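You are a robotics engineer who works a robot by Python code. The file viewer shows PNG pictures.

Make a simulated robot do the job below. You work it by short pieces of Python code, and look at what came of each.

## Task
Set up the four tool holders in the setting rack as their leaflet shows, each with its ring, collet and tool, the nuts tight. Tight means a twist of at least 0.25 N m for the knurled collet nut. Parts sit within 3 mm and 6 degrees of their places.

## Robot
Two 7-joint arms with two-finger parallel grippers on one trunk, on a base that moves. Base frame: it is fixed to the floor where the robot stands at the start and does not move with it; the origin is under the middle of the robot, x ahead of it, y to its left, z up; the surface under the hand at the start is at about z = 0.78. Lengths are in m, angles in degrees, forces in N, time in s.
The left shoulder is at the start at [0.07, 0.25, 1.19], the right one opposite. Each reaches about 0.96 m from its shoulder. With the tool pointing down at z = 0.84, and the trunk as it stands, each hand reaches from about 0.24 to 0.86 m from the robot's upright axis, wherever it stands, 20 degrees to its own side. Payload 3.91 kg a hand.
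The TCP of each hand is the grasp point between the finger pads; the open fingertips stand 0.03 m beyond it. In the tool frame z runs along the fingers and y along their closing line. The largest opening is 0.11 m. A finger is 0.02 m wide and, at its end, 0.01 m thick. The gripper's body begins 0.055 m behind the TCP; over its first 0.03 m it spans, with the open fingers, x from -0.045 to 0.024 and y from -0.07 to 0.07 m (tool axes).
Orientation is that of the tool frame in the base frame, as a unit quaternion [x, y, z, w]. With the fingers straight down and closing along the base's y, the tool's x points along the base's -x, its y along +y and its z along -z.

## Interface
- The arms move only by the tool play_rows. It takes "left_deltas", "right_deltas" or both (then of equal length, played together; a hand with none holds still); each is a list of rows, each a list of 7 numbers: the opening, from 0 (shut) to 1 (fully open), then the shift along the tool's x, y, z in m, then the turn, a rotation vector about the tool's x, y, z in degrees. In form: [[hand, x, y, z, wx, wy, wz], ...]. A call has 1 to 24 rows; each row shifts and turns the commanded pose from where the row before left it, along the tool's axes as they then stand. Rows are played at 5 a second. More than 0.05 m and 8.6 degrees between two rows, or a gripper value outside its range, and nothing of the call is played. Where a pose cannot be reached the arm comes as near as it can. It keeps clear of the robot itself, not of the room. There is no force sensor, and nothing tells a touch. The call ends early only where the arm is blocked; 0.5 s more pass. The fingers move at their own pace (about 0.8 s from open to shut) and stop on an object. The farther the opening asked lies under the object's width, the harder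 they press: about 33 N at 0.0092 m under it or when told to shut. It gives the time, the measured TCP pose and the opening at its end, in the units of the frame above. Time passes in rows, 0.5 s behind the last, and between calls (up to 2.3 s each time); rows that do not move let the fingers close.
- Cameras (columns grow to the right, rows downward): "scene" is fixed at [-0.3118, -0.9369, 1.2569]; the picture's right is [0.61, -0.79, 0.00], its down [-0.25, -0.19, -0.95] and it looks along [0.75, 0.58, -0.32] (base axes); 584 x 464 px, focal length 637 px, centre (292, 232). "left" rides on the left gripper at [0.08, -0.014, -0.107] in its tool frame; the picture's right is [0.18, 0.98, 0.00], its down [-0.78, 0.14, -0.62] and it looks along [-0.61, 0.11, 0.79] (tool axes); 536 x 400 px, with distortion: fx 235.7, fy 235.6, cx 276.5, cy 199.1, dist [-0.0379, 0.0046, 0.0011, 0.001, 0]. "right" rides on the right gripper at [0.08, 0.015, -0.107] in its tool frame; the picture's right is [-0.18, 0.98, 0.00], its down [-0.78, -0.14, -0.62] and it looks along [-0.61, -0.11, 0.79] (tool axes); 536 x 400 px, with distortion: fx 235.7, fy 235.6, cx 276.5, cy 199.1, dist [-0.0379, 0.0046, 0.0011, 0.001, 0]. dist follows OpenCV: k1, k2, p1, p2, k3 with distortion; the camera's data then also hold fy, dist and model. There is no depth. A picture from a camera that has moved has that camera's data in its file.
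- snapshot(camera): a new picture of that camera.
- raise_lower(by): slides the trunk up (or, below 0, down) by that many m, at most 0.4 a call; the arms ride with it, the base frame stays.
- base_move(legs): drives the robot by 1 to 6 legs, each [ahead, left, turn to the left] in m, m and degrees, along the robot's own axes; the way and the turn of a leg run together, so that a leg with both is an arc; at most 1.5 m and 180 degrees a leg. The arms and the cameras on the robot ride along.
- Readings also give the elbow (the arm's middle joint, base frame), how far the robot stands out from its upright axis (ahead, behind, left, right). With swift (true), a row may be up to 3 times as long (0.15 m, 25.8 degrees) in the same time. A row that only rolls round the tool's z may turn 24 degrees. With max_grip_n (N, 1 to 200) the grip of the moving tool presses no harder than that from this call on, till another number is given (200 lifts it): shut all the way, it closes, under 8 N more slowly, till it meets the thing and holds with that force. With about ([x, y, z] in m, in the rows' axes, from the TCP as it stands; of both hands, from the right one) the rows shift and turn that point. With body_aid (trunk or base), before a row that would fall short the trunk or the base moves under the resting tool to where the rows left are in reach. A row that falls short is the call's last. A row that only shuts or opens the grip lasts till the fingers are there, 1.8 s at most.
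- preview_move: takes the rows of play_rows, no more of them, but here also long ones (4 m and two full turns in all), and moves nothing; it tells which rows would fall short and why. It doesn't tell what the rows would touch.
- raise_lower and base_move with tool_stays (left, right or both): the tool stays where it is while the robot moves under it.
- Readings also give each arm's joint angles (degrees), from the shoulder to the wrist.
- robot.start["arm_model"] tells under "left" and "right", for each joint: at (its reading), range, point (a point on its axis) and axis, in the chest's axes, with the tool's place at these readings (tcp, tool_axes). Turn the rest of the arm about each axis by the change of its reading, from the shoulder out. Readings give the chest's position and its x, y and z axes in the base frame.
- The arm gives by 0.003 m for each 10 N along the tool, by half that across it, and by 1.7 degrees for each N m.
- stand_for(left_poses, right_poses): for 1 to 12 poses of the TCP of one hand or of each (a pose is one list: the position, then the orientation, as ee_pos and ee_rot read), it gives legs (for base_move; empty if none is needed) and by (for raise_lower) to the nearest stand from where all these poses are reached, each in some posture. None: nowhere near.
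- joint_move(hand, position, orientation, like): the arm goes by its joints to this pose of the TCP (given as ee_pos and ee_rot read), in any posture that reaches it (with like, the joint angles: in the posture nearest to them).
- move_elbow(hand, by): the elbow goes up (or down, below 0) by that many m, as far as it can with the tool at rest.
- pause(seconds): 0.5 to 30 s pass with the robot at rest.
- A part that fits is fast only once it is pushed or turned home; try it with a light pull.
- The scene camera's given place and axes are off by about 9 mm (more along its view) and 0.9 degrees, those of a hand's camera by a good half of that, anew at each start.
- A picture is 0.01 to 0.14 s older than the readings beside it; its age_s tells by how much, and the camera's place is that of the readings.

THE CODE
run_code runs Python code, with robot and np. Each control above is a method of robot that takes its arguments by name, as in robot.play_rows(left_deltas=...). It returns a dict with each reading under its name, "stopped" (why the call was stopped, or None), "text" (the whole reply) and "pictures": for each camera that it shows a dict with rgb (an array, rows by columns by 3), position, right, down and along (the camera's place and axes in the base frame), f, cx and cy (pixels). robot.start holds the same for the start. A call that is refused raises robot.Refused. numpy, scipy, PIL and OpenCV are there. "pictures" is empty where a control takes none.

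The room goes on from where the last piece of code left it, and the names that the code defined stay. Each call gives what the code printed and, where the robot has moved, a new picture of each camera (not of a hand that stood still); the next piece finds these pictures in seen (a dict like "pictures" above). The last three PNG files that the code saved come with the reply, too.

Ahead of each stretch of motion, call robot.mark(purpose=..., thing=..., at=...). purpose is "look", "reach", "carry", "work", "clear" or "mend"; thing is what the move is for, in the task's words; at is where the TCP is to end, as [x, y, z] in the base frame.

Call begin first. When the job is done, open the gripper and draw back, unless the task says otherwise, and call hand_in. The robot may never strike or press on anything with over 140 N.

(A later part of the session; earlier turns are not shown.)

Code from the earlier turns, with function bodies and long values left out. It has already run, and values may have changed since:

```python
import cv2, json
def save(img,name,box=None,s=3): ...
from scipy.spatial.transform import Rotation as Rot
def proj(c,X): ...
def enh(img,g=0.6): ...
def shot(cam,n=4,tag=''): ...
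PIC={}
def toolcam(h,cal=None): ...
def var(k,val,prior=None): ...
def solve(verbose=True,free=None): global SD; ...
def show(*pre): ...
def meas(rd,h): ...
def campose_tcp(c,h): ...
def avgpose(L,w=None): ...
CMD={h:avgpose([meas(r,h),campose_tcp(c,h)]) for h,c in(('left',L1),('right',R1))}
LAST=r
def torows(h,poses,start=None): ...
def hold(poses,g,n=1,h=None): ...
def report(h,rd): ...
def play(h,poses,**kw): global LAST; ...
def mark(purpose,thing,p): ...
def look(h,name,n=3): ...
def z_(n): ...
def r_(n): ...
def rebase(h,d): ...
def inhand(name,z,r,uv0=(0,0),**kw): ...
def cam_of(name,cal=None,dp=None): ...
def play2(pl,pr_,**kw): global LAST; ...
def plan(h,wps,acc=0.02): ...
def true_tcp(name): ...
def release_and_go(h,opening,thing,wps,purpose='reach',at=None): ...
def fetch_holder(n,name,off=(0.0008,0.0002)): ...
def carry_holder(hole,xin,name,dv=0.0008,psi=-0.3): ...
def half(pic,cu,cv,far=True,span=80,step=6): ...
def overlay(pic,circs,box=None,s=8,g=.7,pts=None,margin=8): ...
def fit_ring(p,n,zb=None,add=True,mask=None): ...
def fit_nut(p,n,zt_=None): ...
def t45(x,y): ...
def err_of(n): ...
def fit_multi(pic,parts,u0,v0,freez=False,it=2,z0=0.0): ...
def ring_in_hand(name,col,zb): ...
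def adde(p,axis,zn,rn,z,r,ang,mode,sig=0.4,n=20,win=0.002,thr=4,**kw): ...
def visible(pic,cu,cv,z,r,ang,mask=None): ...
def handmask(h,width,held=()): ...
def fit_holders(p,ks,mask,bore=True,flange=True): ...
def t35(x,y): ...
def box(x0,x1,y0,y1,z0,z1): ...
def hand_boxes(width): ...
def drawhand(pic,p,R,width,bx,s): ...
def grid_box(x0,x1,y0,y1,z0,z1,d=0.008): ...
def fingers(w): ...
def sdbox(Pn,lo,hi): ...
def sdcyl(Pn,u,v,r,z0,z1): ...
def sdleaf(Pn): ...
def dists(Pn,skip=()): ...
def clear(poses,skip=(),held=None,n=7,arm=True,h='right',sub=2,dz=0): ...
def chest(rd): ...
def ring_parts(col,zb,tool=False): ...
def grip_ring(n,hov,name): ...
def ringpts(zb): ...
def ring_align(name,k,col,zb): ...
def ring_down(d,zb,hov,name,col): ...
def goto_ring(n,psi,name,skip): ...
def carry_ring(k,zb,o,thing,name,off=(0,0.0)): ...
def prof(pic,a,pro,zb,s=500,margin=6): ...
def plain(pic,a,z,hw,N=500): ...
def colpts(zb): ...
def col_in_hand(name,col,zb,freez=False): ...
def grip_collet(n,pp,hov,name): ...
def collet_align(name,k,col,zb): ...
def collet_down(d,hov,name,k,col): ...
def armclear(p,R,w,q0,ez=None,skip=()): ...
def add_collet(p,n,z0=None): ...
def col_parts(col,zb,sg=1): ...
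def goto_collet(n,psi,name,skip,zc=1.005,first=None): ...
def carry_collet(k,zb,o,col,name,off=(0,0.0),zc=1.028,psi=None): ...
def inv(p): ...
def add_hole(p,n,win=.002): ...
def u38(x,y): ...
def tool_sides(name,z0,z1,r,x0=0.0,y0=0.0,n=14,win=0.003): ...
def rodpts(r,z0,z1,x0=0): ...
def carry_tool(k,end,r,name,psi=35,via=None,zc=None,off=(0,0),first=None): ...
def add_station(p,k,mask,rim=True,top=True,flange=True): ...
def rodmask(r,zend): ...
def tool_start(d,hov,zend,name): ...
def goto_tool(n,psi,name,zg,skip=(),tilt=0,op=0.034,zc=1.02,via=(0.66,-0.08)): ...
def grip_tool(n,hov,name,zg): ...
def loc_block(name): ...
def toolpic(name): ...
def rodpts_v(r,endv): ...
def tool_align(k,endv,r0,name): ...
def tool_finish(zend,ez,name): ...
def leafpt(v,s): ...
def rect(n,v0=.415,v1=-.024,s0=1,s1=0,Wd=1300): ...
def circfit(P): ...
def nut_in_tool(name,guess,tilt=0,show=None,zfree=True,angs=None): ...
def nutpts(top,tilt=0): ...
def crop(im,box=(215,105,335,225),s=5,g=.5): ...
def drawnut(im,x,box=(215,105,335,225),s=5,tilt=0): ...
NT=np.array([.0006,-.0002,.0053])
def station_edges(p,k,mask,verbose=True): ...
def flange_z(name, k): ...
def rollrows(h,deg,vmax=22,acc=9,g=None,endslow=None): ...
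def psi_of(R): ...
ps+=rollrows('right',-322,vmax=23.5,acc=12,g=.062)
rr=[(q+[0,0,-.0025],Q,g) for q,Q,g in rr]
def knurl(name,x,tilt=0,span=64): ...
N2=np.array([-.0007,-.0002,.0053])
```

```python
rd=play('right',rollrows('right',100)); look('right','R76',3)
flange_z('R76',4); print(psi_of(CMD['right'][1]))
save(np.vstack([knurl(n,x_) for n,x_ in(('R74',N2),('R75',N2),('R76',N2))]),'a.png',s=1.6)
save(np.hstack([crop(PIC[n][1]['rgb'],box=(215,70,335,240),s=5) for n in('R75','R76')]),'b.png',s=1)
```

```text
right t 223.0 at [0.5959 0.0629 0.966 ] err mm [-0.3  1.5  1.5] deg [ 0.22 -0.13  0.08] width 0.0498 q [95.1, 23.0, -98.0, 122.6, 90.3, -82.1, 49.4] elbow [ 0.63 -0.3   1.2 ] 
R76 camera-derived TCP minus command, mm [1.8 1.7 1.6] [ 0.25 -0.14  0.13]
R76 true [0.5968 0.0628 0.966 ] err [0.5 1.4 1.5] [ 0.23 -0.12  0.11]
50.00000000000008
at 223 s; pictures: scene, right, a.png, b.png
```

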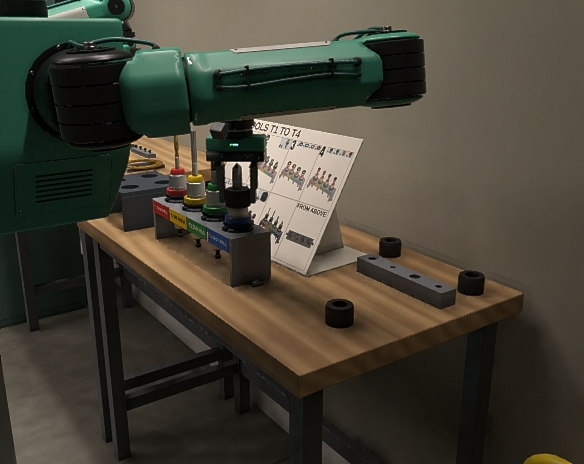

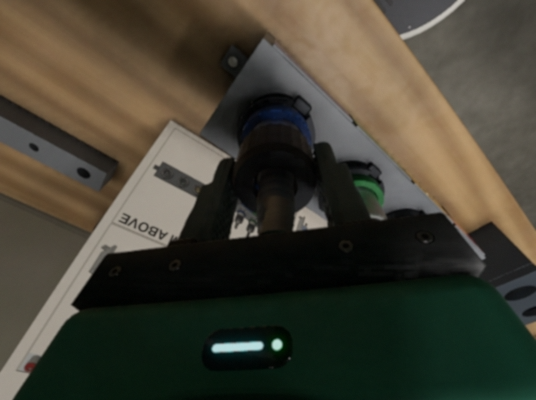

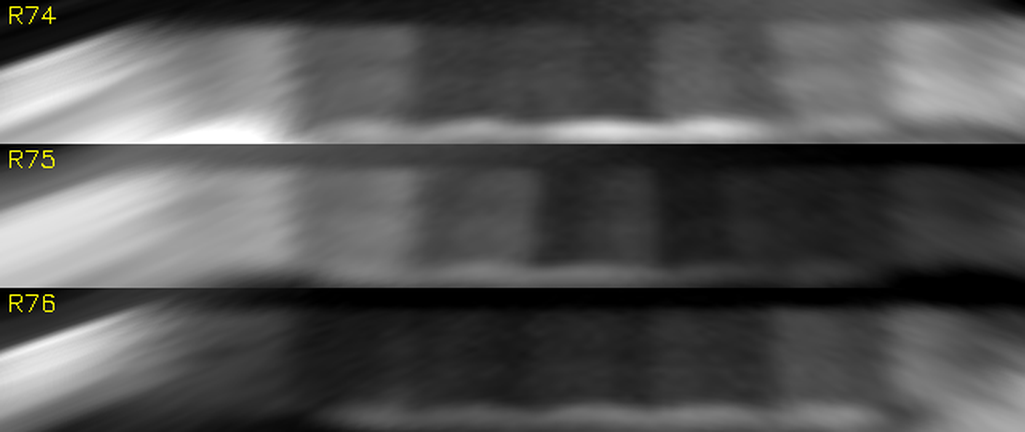

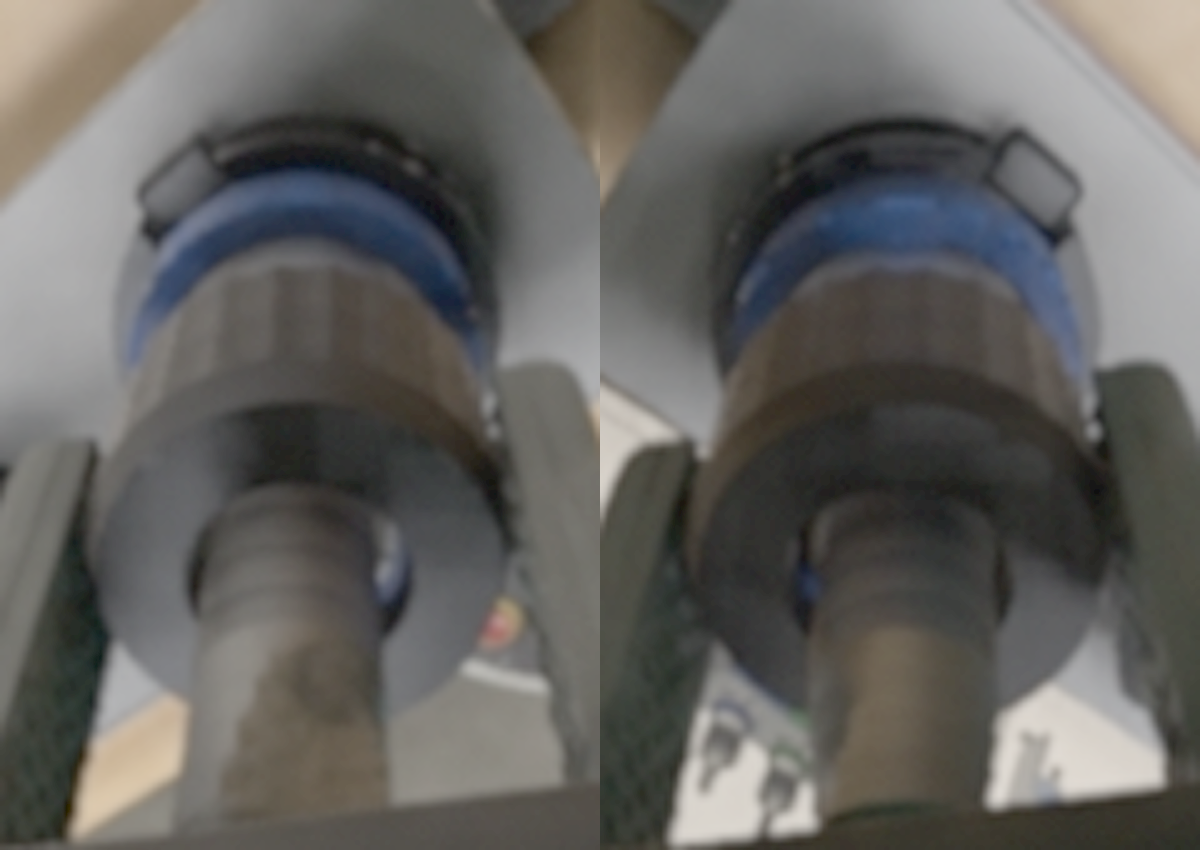

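```python
rr=rollrows('right',112); rr=[(q+[0,0,-.001],Q,g) for q,Q,g in rr]
rd=play('right',rr); look('right','R77',3)
flange_z('R77',4); print(psi_of(CMD['right'][1]))
save(np.vstack([knurl(n,x_) for n,x_ in(('R74',N2),('R76',N2),('R77',N2))]),'a.png',s=1.6)
save(np.hstack([crop(PIC[n][1]['rgb'],box=(215,70,335,240),s=5) for n in('R72','R77')]),'b.png',s=1)
```

```text
right t 224.9 at [0.5969 0.0628 0.9633] err mm [ 0.6  1.5 -0.2] deg [ 0.06 -0.15  0.13] width 0.0498 q [94.6, 22.9, -98.0, 122.5, 90.0, -82.4, 161.5] elbow [ 0.63 -0.31  1.2 ] 
R77 camera-derived TCP minus command, mm [-0.8  2.3 -0.1] [ 0.04 -0.15  0.07]
R77 true [0.5974 0.0643 0.9633] err [ 1.2  2.9 -0.2] [ 0.11 -0.21  0.14]
-61.99999999999992
at 225 s; pictures: scene, right, a.png, b.png
```

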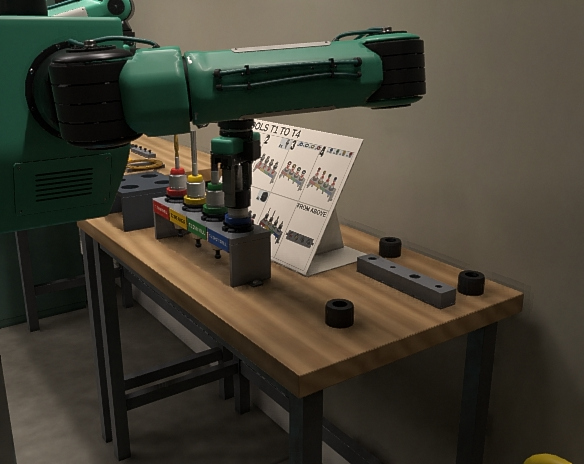

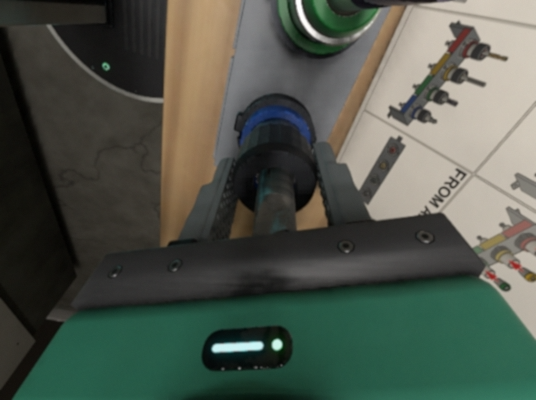

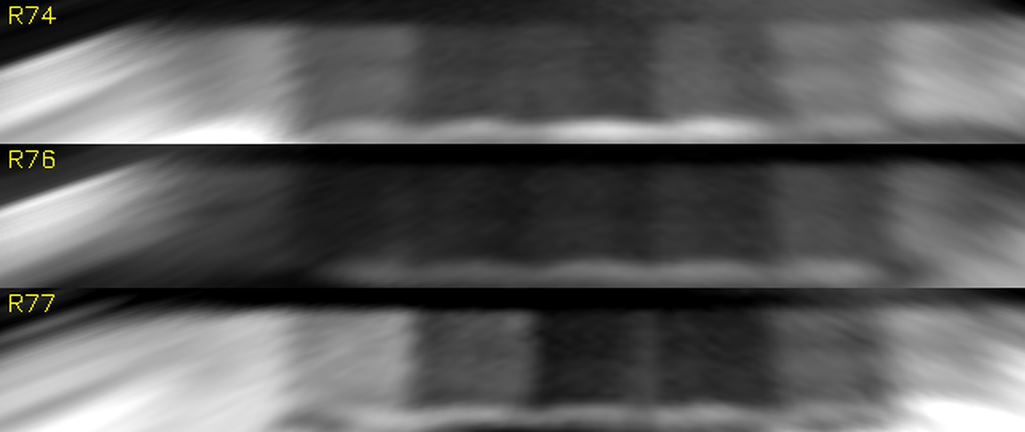

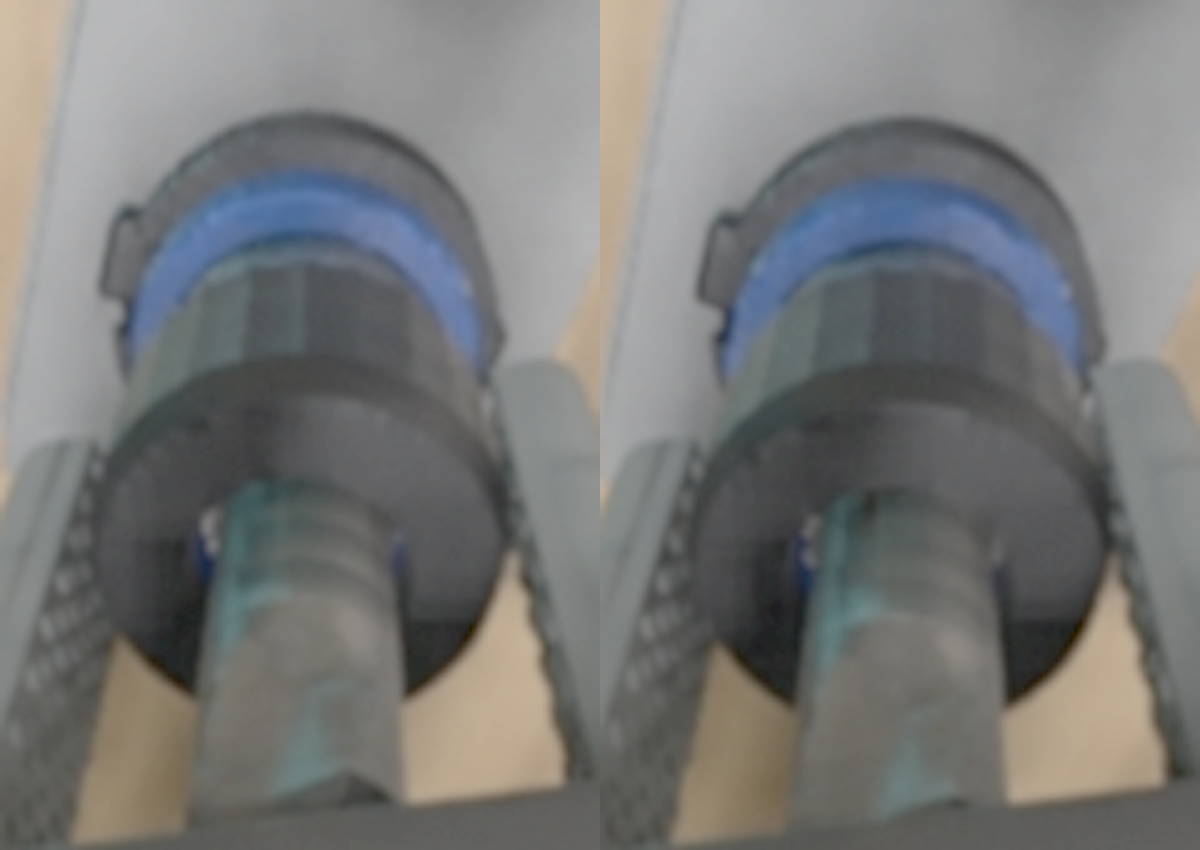

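```python
ps=hold([],.062,1,'right'); ps+=rollrows('right',-322,vmax=23.5,acc=12,g=.062)
rd=play('right',ps)
play('right',hold([],.040,1,'right'),max_grip_n=18); look('right','R78',3)
rr=rollrows('right',100,vmax=18); rr=[(q+[0,0,-.0015],Q,g) for q,Q,g in rr]
rd=play('right',rr); look('right','R79',3)
flange_z('R79',4); print(psi_of(CMD['right'][1]))
save(np.vstack([knurl(n,x_) for n,x_ in(('R77',N2),('R78',N2),('R79',N2))]),'a.png',s=1.6)
save(np.hstack([crop(PIC[n][1]['rgb'],box=(215,70,335,240),s=5) for n in('R74','R78','R79')]),'b.png',s=.8)
```

```text
right t 229.0 at [0.5961 0.0618 0.9608] err mm [-0.2  0.5 -2.7] deg [ 0.17 -0.15  0.09] width 0.0616 q [94.3, 23.1, -97.8, 122.7, 89.7, -82.6, -160.4] elbow [ 0.63 -0.31  1.2 ] 
right t 229.9 at [0.5965 0.0622 0.9611] err mm [ 0.2  0.8 -2.4] deg [0.   0.   0.09] width 0.0485 q [94.3, 23.0, -97.8, 122.5, 89.9, -82.7, -160.5] elbow [ 0.64 -0.3   1.2 ] 
R78 camera-derived TCP minus command, mm [-0.6  1.6 -1.2] [-0.06  0.11 -0.01]
right t 231.9 at [0.5965 0.0628 0.9622] err mm [0.2 1.4 0.2] deg [ 0.11 -0.12  0.11] width 0.048 q [94.2, 23.0, -97.7, 122.6, 89.8, -82.6, -60.5] elbow [ 0.64 -0.3   1.2 ] 
R79 camera-derived TCP minus command, mm [ 0.   3.3 -0.3] [ 0.08 -0.06 -0.07]
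R79 true [0.5973 0.0634 0.9616] err [ 1.   2.  -0.4] [ 0.07 -0.15  0.02]
160.00000000000009
at 232 s; pictures: scene, right, a.png, b.png
```

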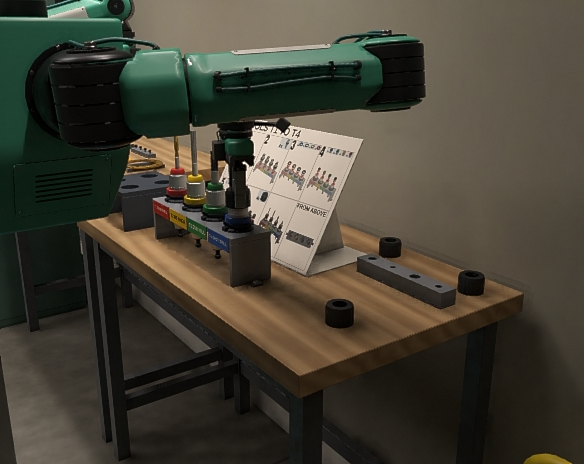

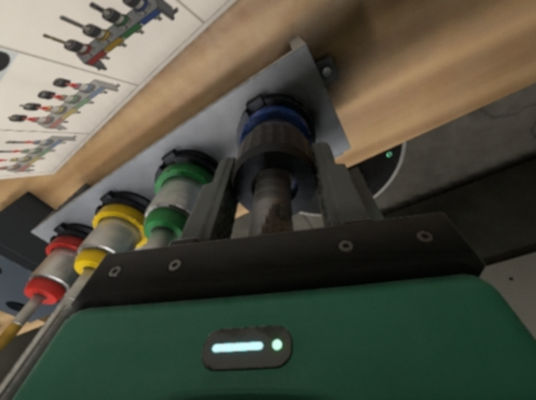

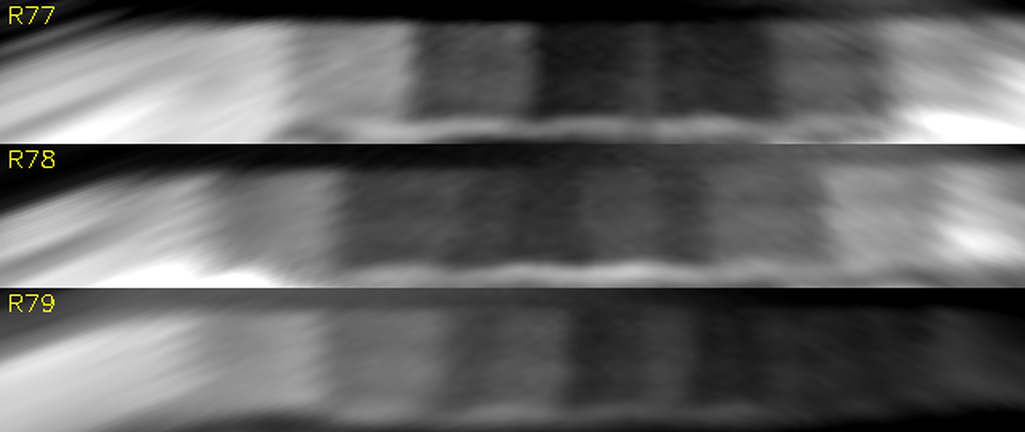

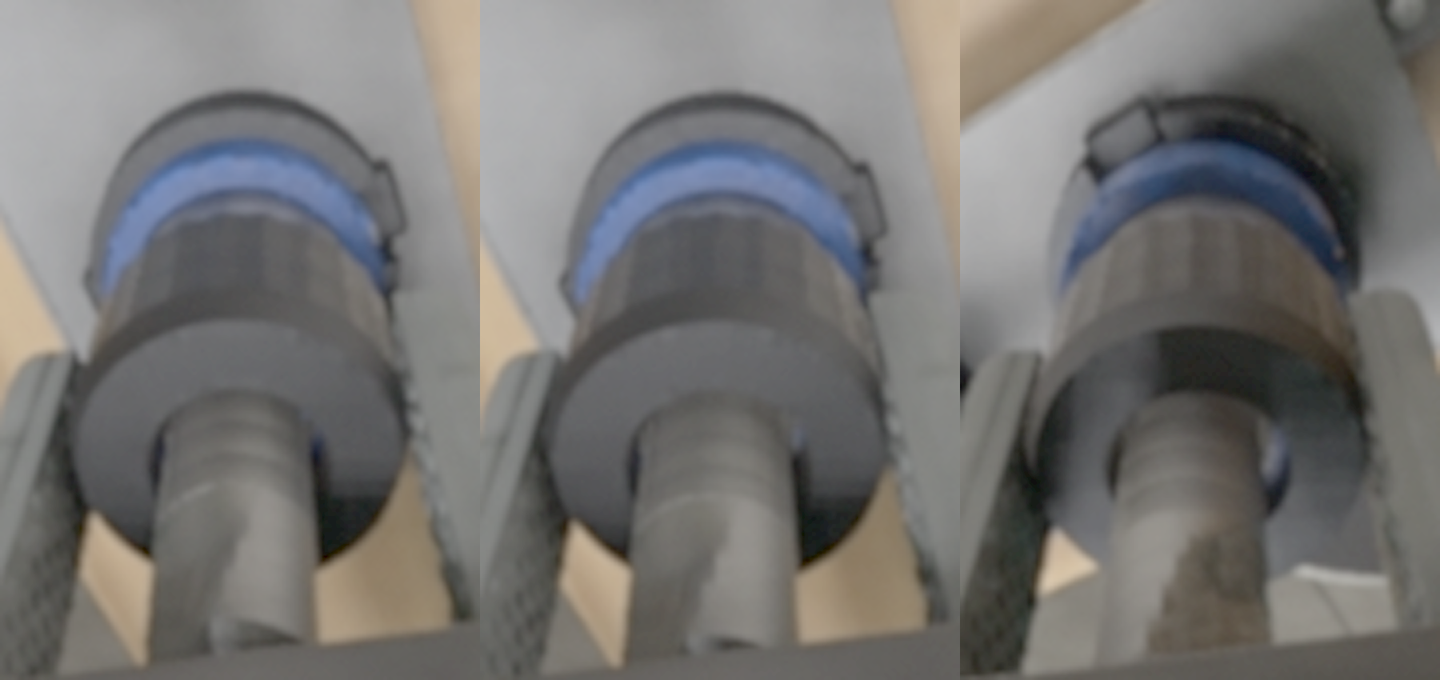

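```python
rr=rollrows('right',66,vmax=14)
rd=play('right',rr); look('right','R80',3)
flange_z('R80',4); print(psi_of(CMD['right'][1]))
save(np.vstack([knurl(n,x_) for n,x_ in(('R78',N2),('R79',N2),('R80',N2))]),'a.png',s=1.6)
save(np.hstack([crop(PIC[n][1]['rgb'],box=(215,70,335,240),s=5) for n in('R79','R80')]),'b.png',s=.8)
```

```text
right t 233.4 at [0.5975 0.0633 0.9613] err mm [ 1.2  2.  -0.7] deg [ 0.25 -0.03 -0.14] width 0.048 q [94.1, 23.1, -97.7, 122.6, 89.7, -82.5, 5.6] elbow [ 0.64 -0.31  1.2 ] 
R80 camera-derived TCP minus command, mm [ 1.6  2.4 -0.8] [ 0.21 -0.01 -0.14]
R80 true [0.5974 0.0634 0.9612] err [ 1.2  2.  -0.8] [ 0.22 -0.01 -0.14]
94.00000000000009
at 233 s; pictures: scene, right, a.png, b.png
```

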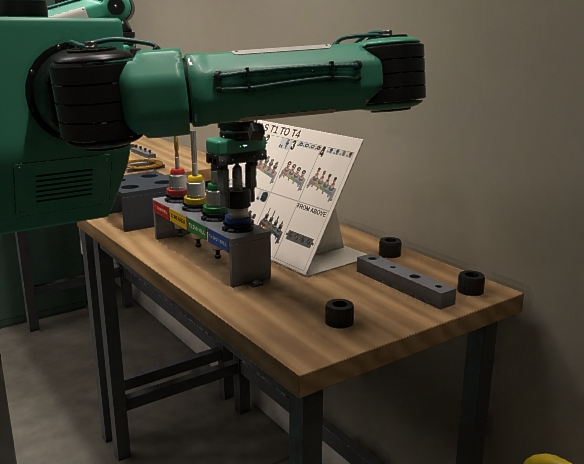

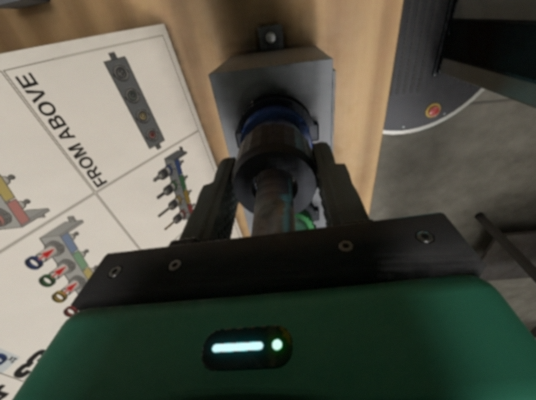

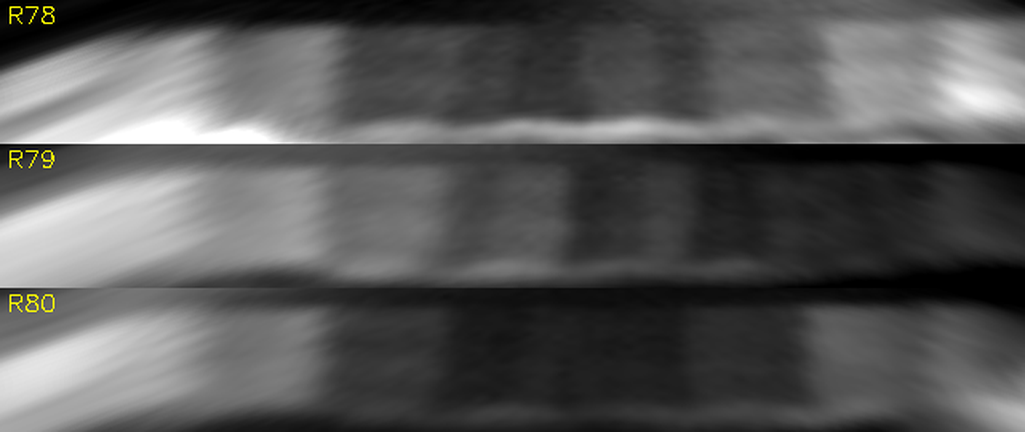

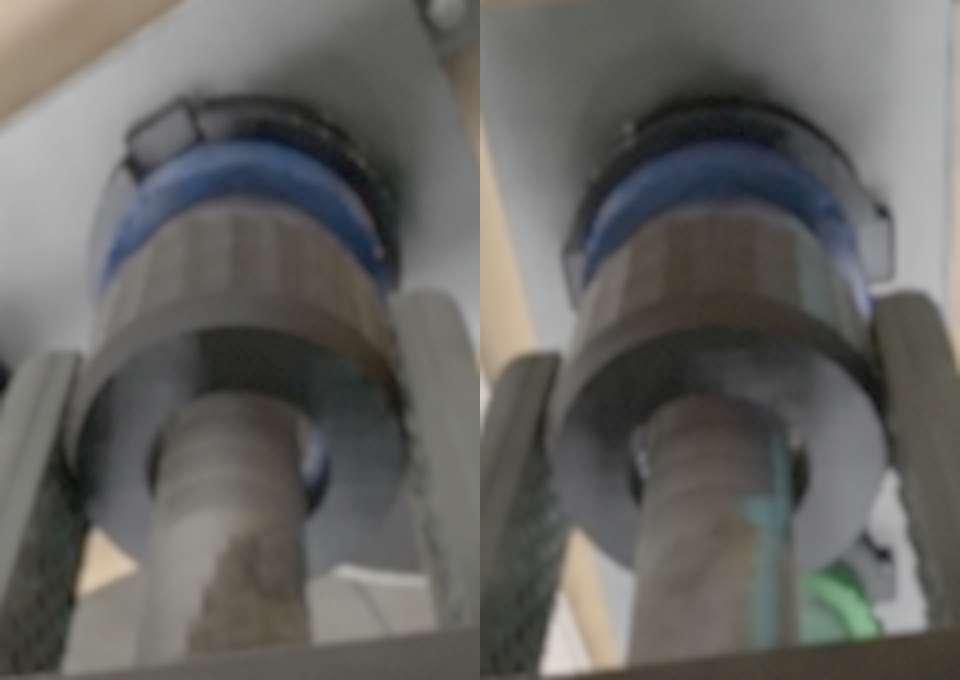

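```python
rr=rollrows('right',81,vmax=16); rr=[(q+[0,0,-.0007],Q,g) for q,Q,g in rr]
rd=play('right',rr); look('right','R81',3)
flange_z('R81',4); print(psi_of(CMD['right'][1]))
save(np.vstack([knurl(n,x_) for n,x_ in(('R79',N2),('R80',N2),('R81',N2))]),'a.png',s=1.6)
save(np.hstack([crop(PIC[n][1]['rgb'],box=(215,70,335,240),s=5) for n in('R80','R81')]),'b.png',s=.8)
```

```text
right t 235.1 at [0.5976 0.063  0.9618] err mm [1.3 1.6 0.5] deg [ 0.06 -0.22 -0.03] width 0.048 q [94.6, 23.0, -98.0, 122.6, 89.7, -82.3, 86.6] elbow [ 0.64 -0.3   1.2 ] 
R81 camera-derived TCP minus command, mm [ 0.4 -0.   1.1] [ 0.14 -0.17  0.13]
R81 true [0.5969 0.0636 0.962 ] err [0.6 2.2 0.7] [ 0.18 -0.18  0.08]
13.000000000000062
at 235 s; pictures: scene, right, a.png, b.png
```

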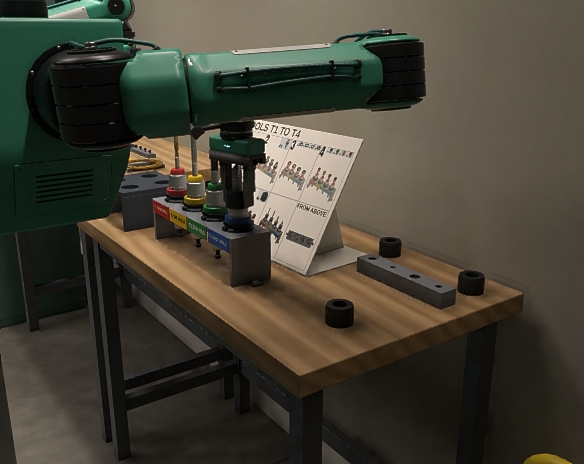

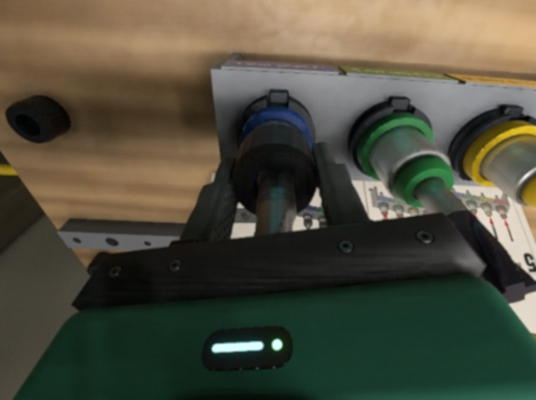

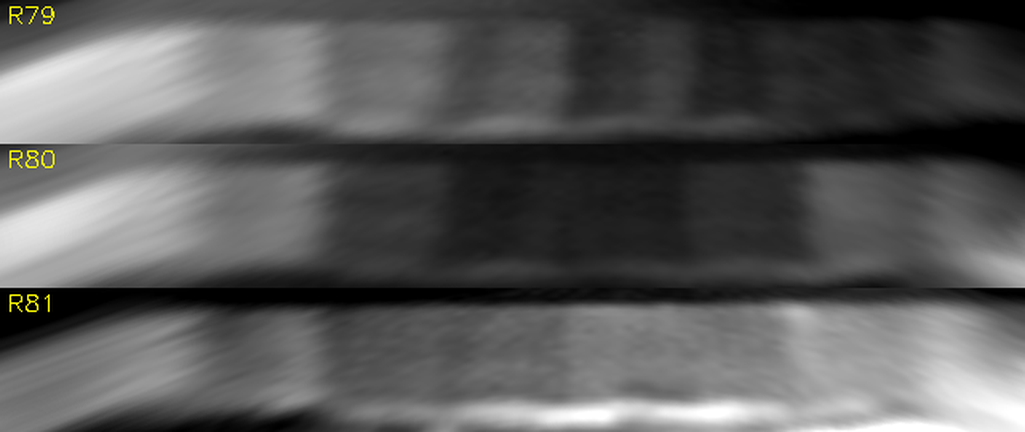

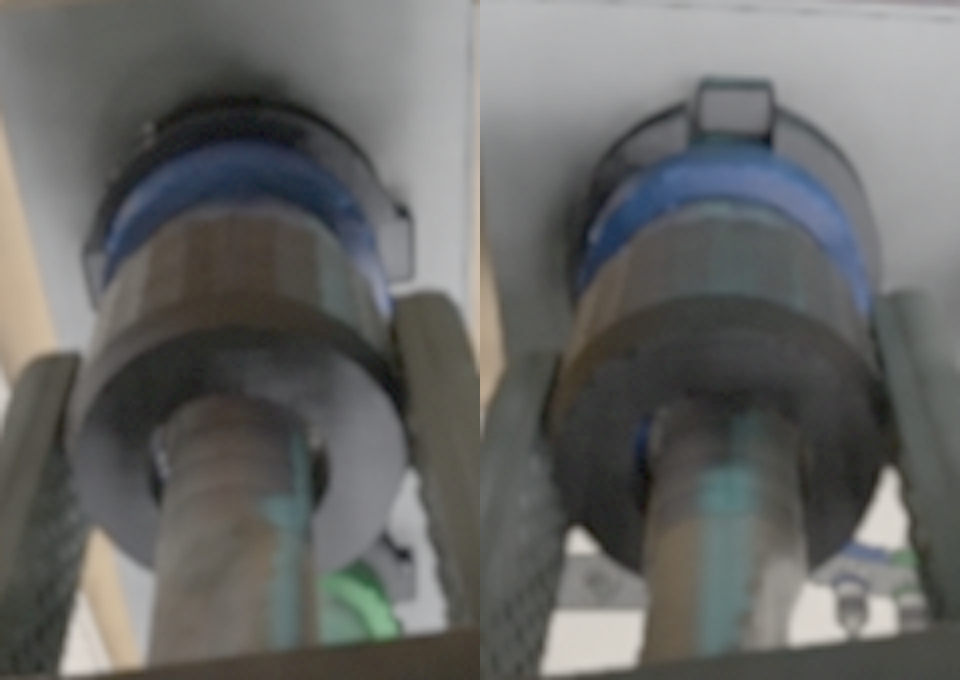

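```python
rr=rollrows('right',75,vmax=14)
rd=play('right',rr); look('right','R82',3)
flange_z('R82',4); print(psi_of(CMD['right'][1]))
save(np.vstack([knurl(n,x_) for n,x_ in(('R80',N2),('R81',N2),('R82',N2))]),'a.png',s=1.6)
save(np.hstack([crop(PIC[n][1]['rgb'],box=(215,70,335,240),s=5) for n in('R72','R77','R82')]),'b.png',s=.8)
```

```text
right t 237.2 at [0.5974 0.0624 0.9614] err mm [1.2 1.  0.1] deg [ 0.   0.  -0.1] width 0.048 q [93.9, 23.0, -97.7, 122.4, 89.6, -82.8, 161.6] elbow [ 0.64 -0.3   1.2 ] 
R82 camera-derived TCP minus command, mm [ 1.1  0.9 -0.9] [-0.03 -0.09 -0.2 ]
R82 true [0.5977 0.0641 0.9606] err [ 1.5  2.7 -0.7] [ 0.08 -0.06 -0.13]
-61.999999999999936
at 237 s; pictures: scene, right, a.png, b.png
```

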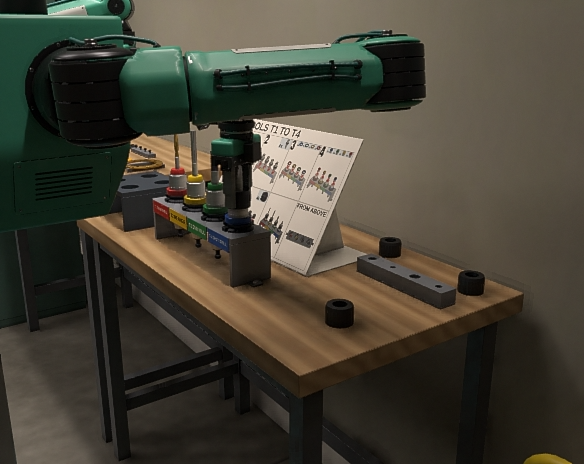

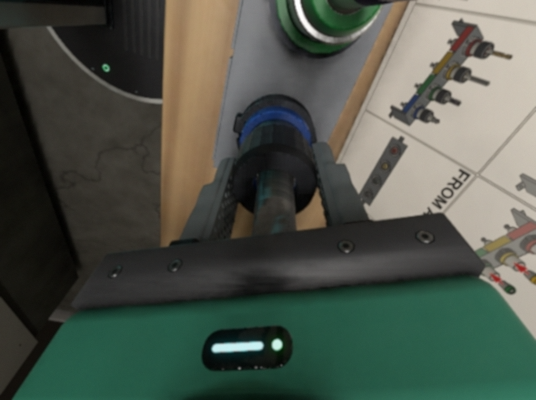

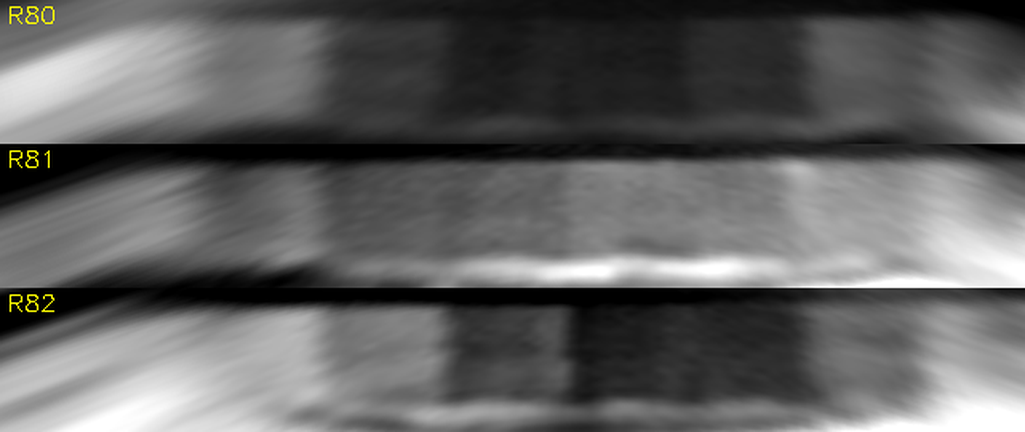

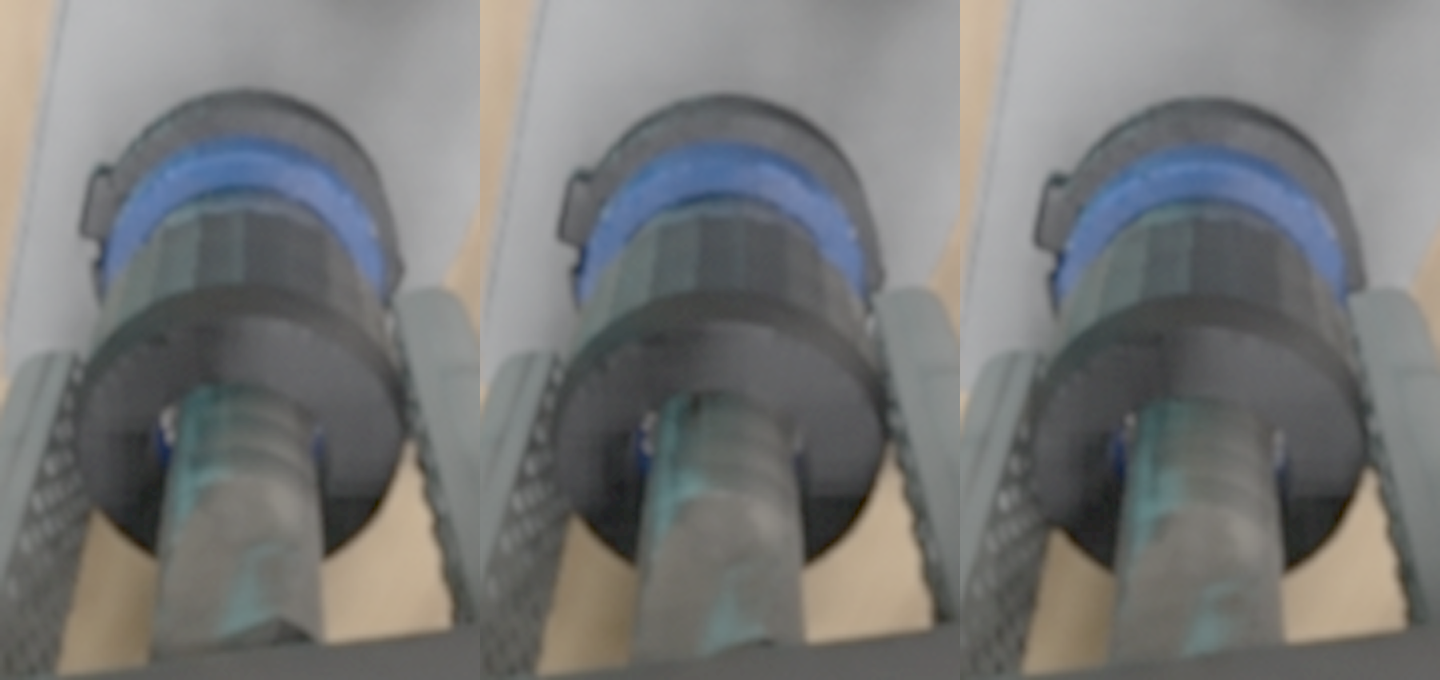

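```python
ps=hold([],.060,1,'right'); ps+=rollrows('right',-322,vmax=23.5,acc=12,g=.060)
rd=play('right',ps)
play('right',hold([],.039,1,'right'),max_grip_n=18); look('right','R83',3)
rr=rollrows('right',140,vmax=18); rr=[(q+[0,0,-.0008],Q,g) for q,Q,g in rr]
rd=play('right',rr); look('right','R84',3)
flange_z('R84',4); print(psi_of(CMD['right'][1]))
save(np.vstack([knurl(n,x_) for n,x_ in(('R82',N2),('R83',N2),('R84',N2))]),'a.png',s=1.6)
save(np.hstack([crop(PIC[n][1]['rgb'],box=(215,70,335,240),s=5) for n in('R78','R83','R84')]),'b.png',s=.8)
```

```text
right t 241.4 at [0.5962 0.0619 0.9599] err mm [ 0.   0.5 -1.4] deg [ 0.    0.   -0.07] width 0.0602 q [95.3, 22.9, -98.1, 122.5, 90.8, -82.3, -160.4] elbow [ 0.63 -0.3   1.2 ] 
right t 242.3 at [0.5965 0.0623 0.9603] err mm [ 0.3  0.9 -1. ] deg [0.16 0.01 0.09] width 0.0492 q [95.2, 23.0, -98.0, 122.6, 90.6, -82.2, -160.5] elbow [ 0.63 -0.3   1.2 ] 
R83 camera-derived TCP minus command, mm [-0.4  1.6 -0.9] [ 0.17 -0.08 -0.11]
right t 244.7 at [0.5961 0.0637 0.9597] err mm [-0.2  2.4 -0.8] deg [0.   0.   0.01] width 0.0492 q [96.4, 22.8, -98.4, 122.6, 91.6, -81.9, -20.5] elbow [ 0.63 -0.3   1.2 ] 
R84 camera-derived TCP minus command, mm [ 1.5  2.6 -2.2] [-0.1  -0.09  0.1 ]
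R84 true [0.5975 0.0635 0.9589] err [ 1.3  2.1 -1.6] [-0.07 -0.08  0.04]
120.00000000000011
at 245 s; pictures: scene, right, a.png, b.png
```

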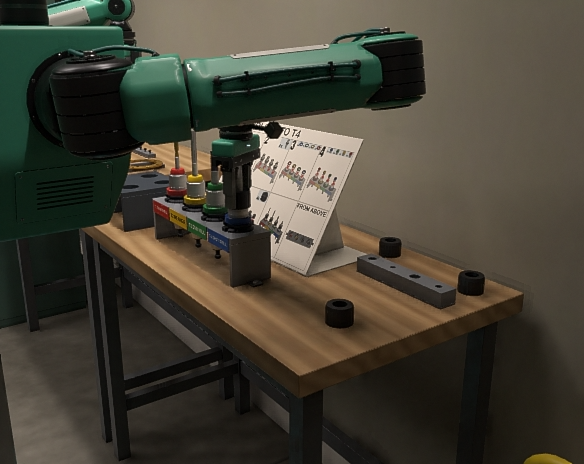

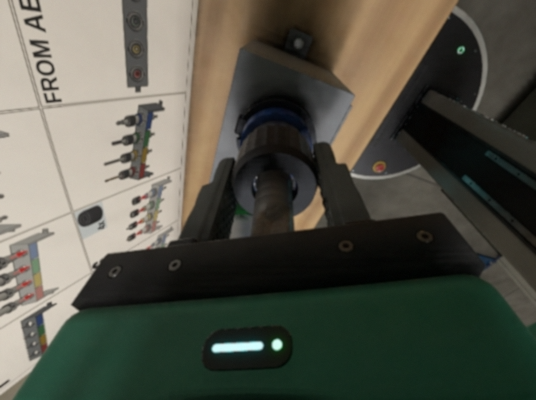

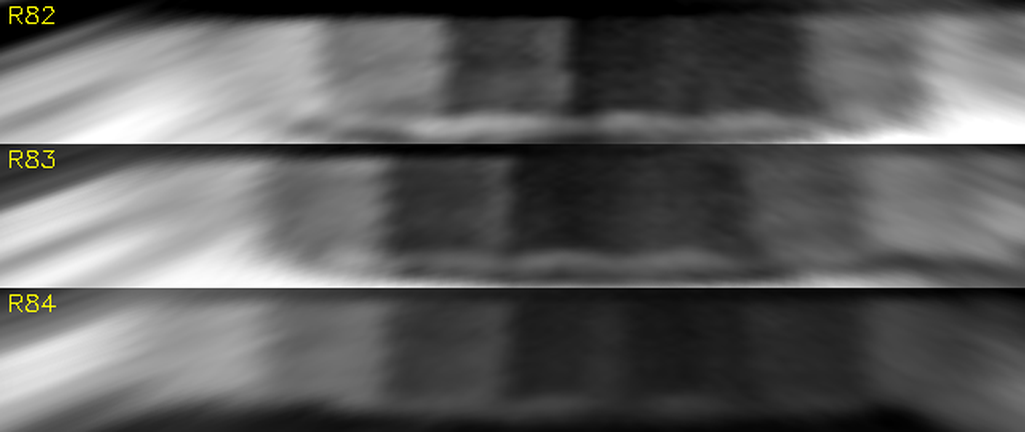

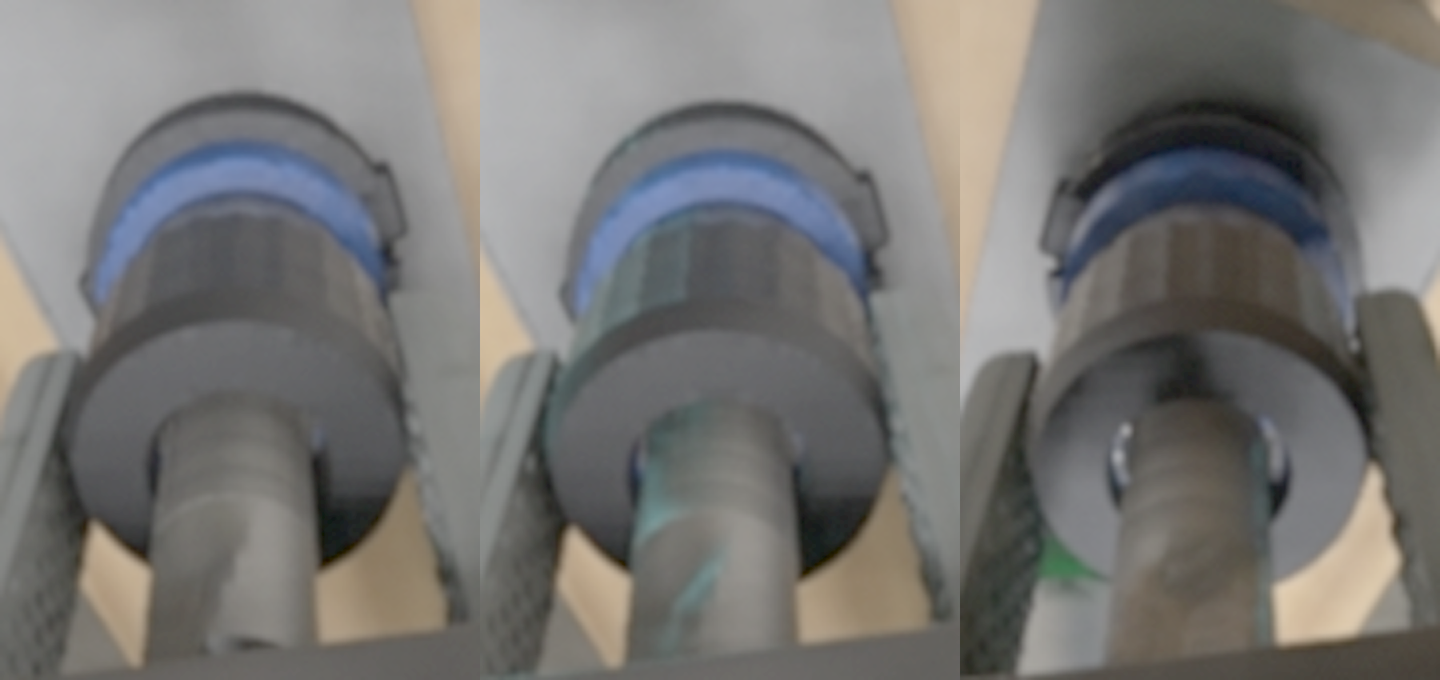

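```python
rr=rollrows('right',82,vmax=16)
rd=play('right',rr); look('right','R85',3)
flange_z('R85',4); print(psi_of(CMD['right'][1]))
save(np.vstack([knurl(n,x_) for n,x_ in(('R83',N2),('R84',N2),('R85',N2))]),'a.png',s=1.6)
c=shot('scene',4); save(enh(c['rgb'],.7),'b.png',box=(160,130,280,250),s=8)
```

```text
right t 246.6 at [0.5971 0.0627 0.9594] err mm [ 0.9  1.3 -1.1] deg [-0.11  0.2   0.18] width 0.0485 q [97.1, 22.8, -98.6, 122.6, 92.4, -81.5, 61.2] elbow [ 0.63 -0.31  1.2 ] 
R85 camera-derived TCP minus command, mm [ 1.  -0.7 -0.5] [-0.11  0.21  0.21]
R85 true [0.5957 0.0621 0.9595] err [-0.5  0.7 -1. ] [-0.09  0.29  0.22]
38.00000000000009
at 247 s; pictures: scene, right, a.png, b.png
```

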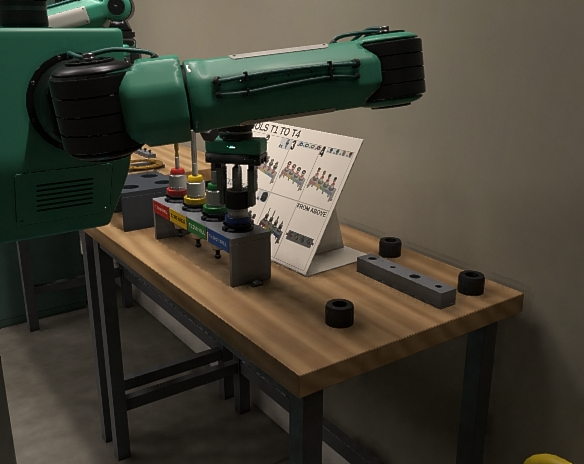

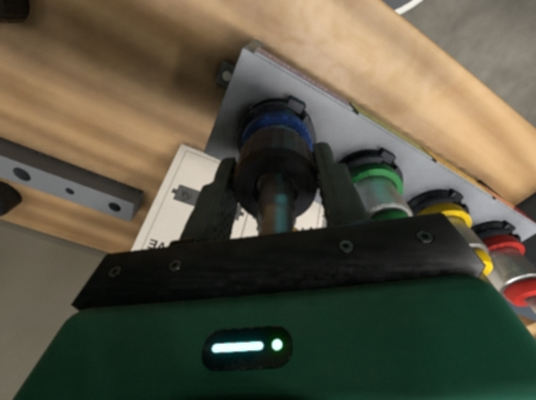

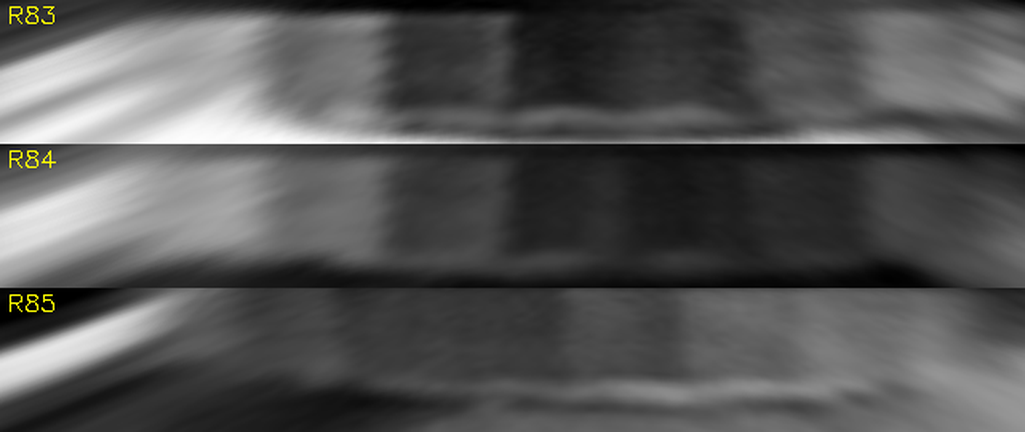

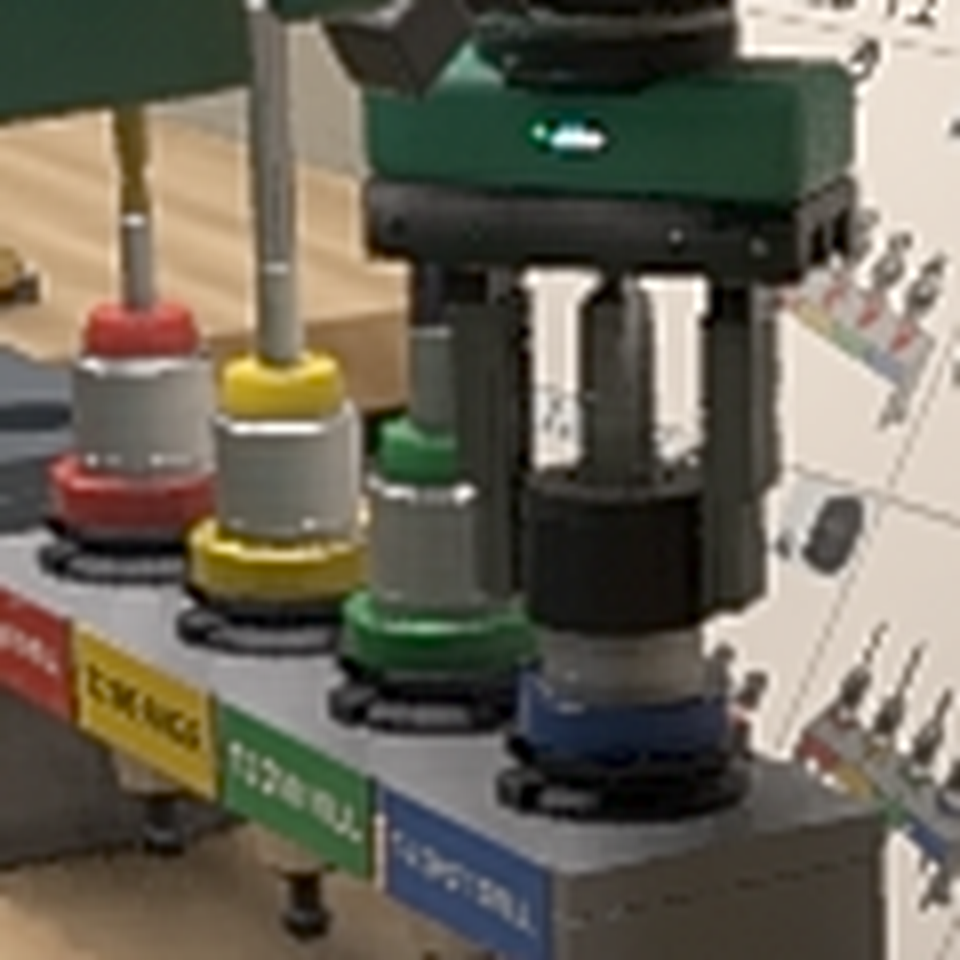

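```python
save(np.hstack([drawnut(crop(PIC[n][1]['rgb'],box=(215,70,335,240),s=5,g=.4),[-.0007,-.0002,.0035],box=(215,70,335,240)) for n in('R76','R84','R85')]),'b.png',s=.9)
print(LAST['text'])
```

```text
time: 246.6
left_ee_pos: [0.727, 0.3765, 1.1188]
left_ee_rot: [0.444, 0.896, -0.001, -0.003]
left_gripper_width: 0.0642
left_joint angles: [23.6, 96.6, -3.1, 118.1, 105.5, -105.4, -6.7]
left_elbow: [0.4652, 0.6162, 1.2107]
right_ee_pos: [0.588, -0.1215, 0.9594]
right_ee_rot: [-0.178, 0.984, 0.0, -0.002]
right_gripper_width: 0.0485
right_joint angles: [97.1, 22.8, -98.6, 122.6, 92.4, -81.5, 61.2]
right_elbow: [0.5094, -0.4855, 1.2021]
right joints allow a turn about the tool's z of: [110.0, -230.0]
trunk travel left (down, up): [-0.598, 0.342]
robot x, y, heading: [0.2039, 0.0148, -17.3]
stands out: [0.512, 0.29, 0.725, 0.453]
chest position: [0.2067, 0.0205, 1.1606]
chest axes: [[0.9543, -0.2987, -0.0023], [0.2987, 0.9543, -0.0018], [0.0027, 0.001, 1.0]]
at 247 s; pictures: b.png
```

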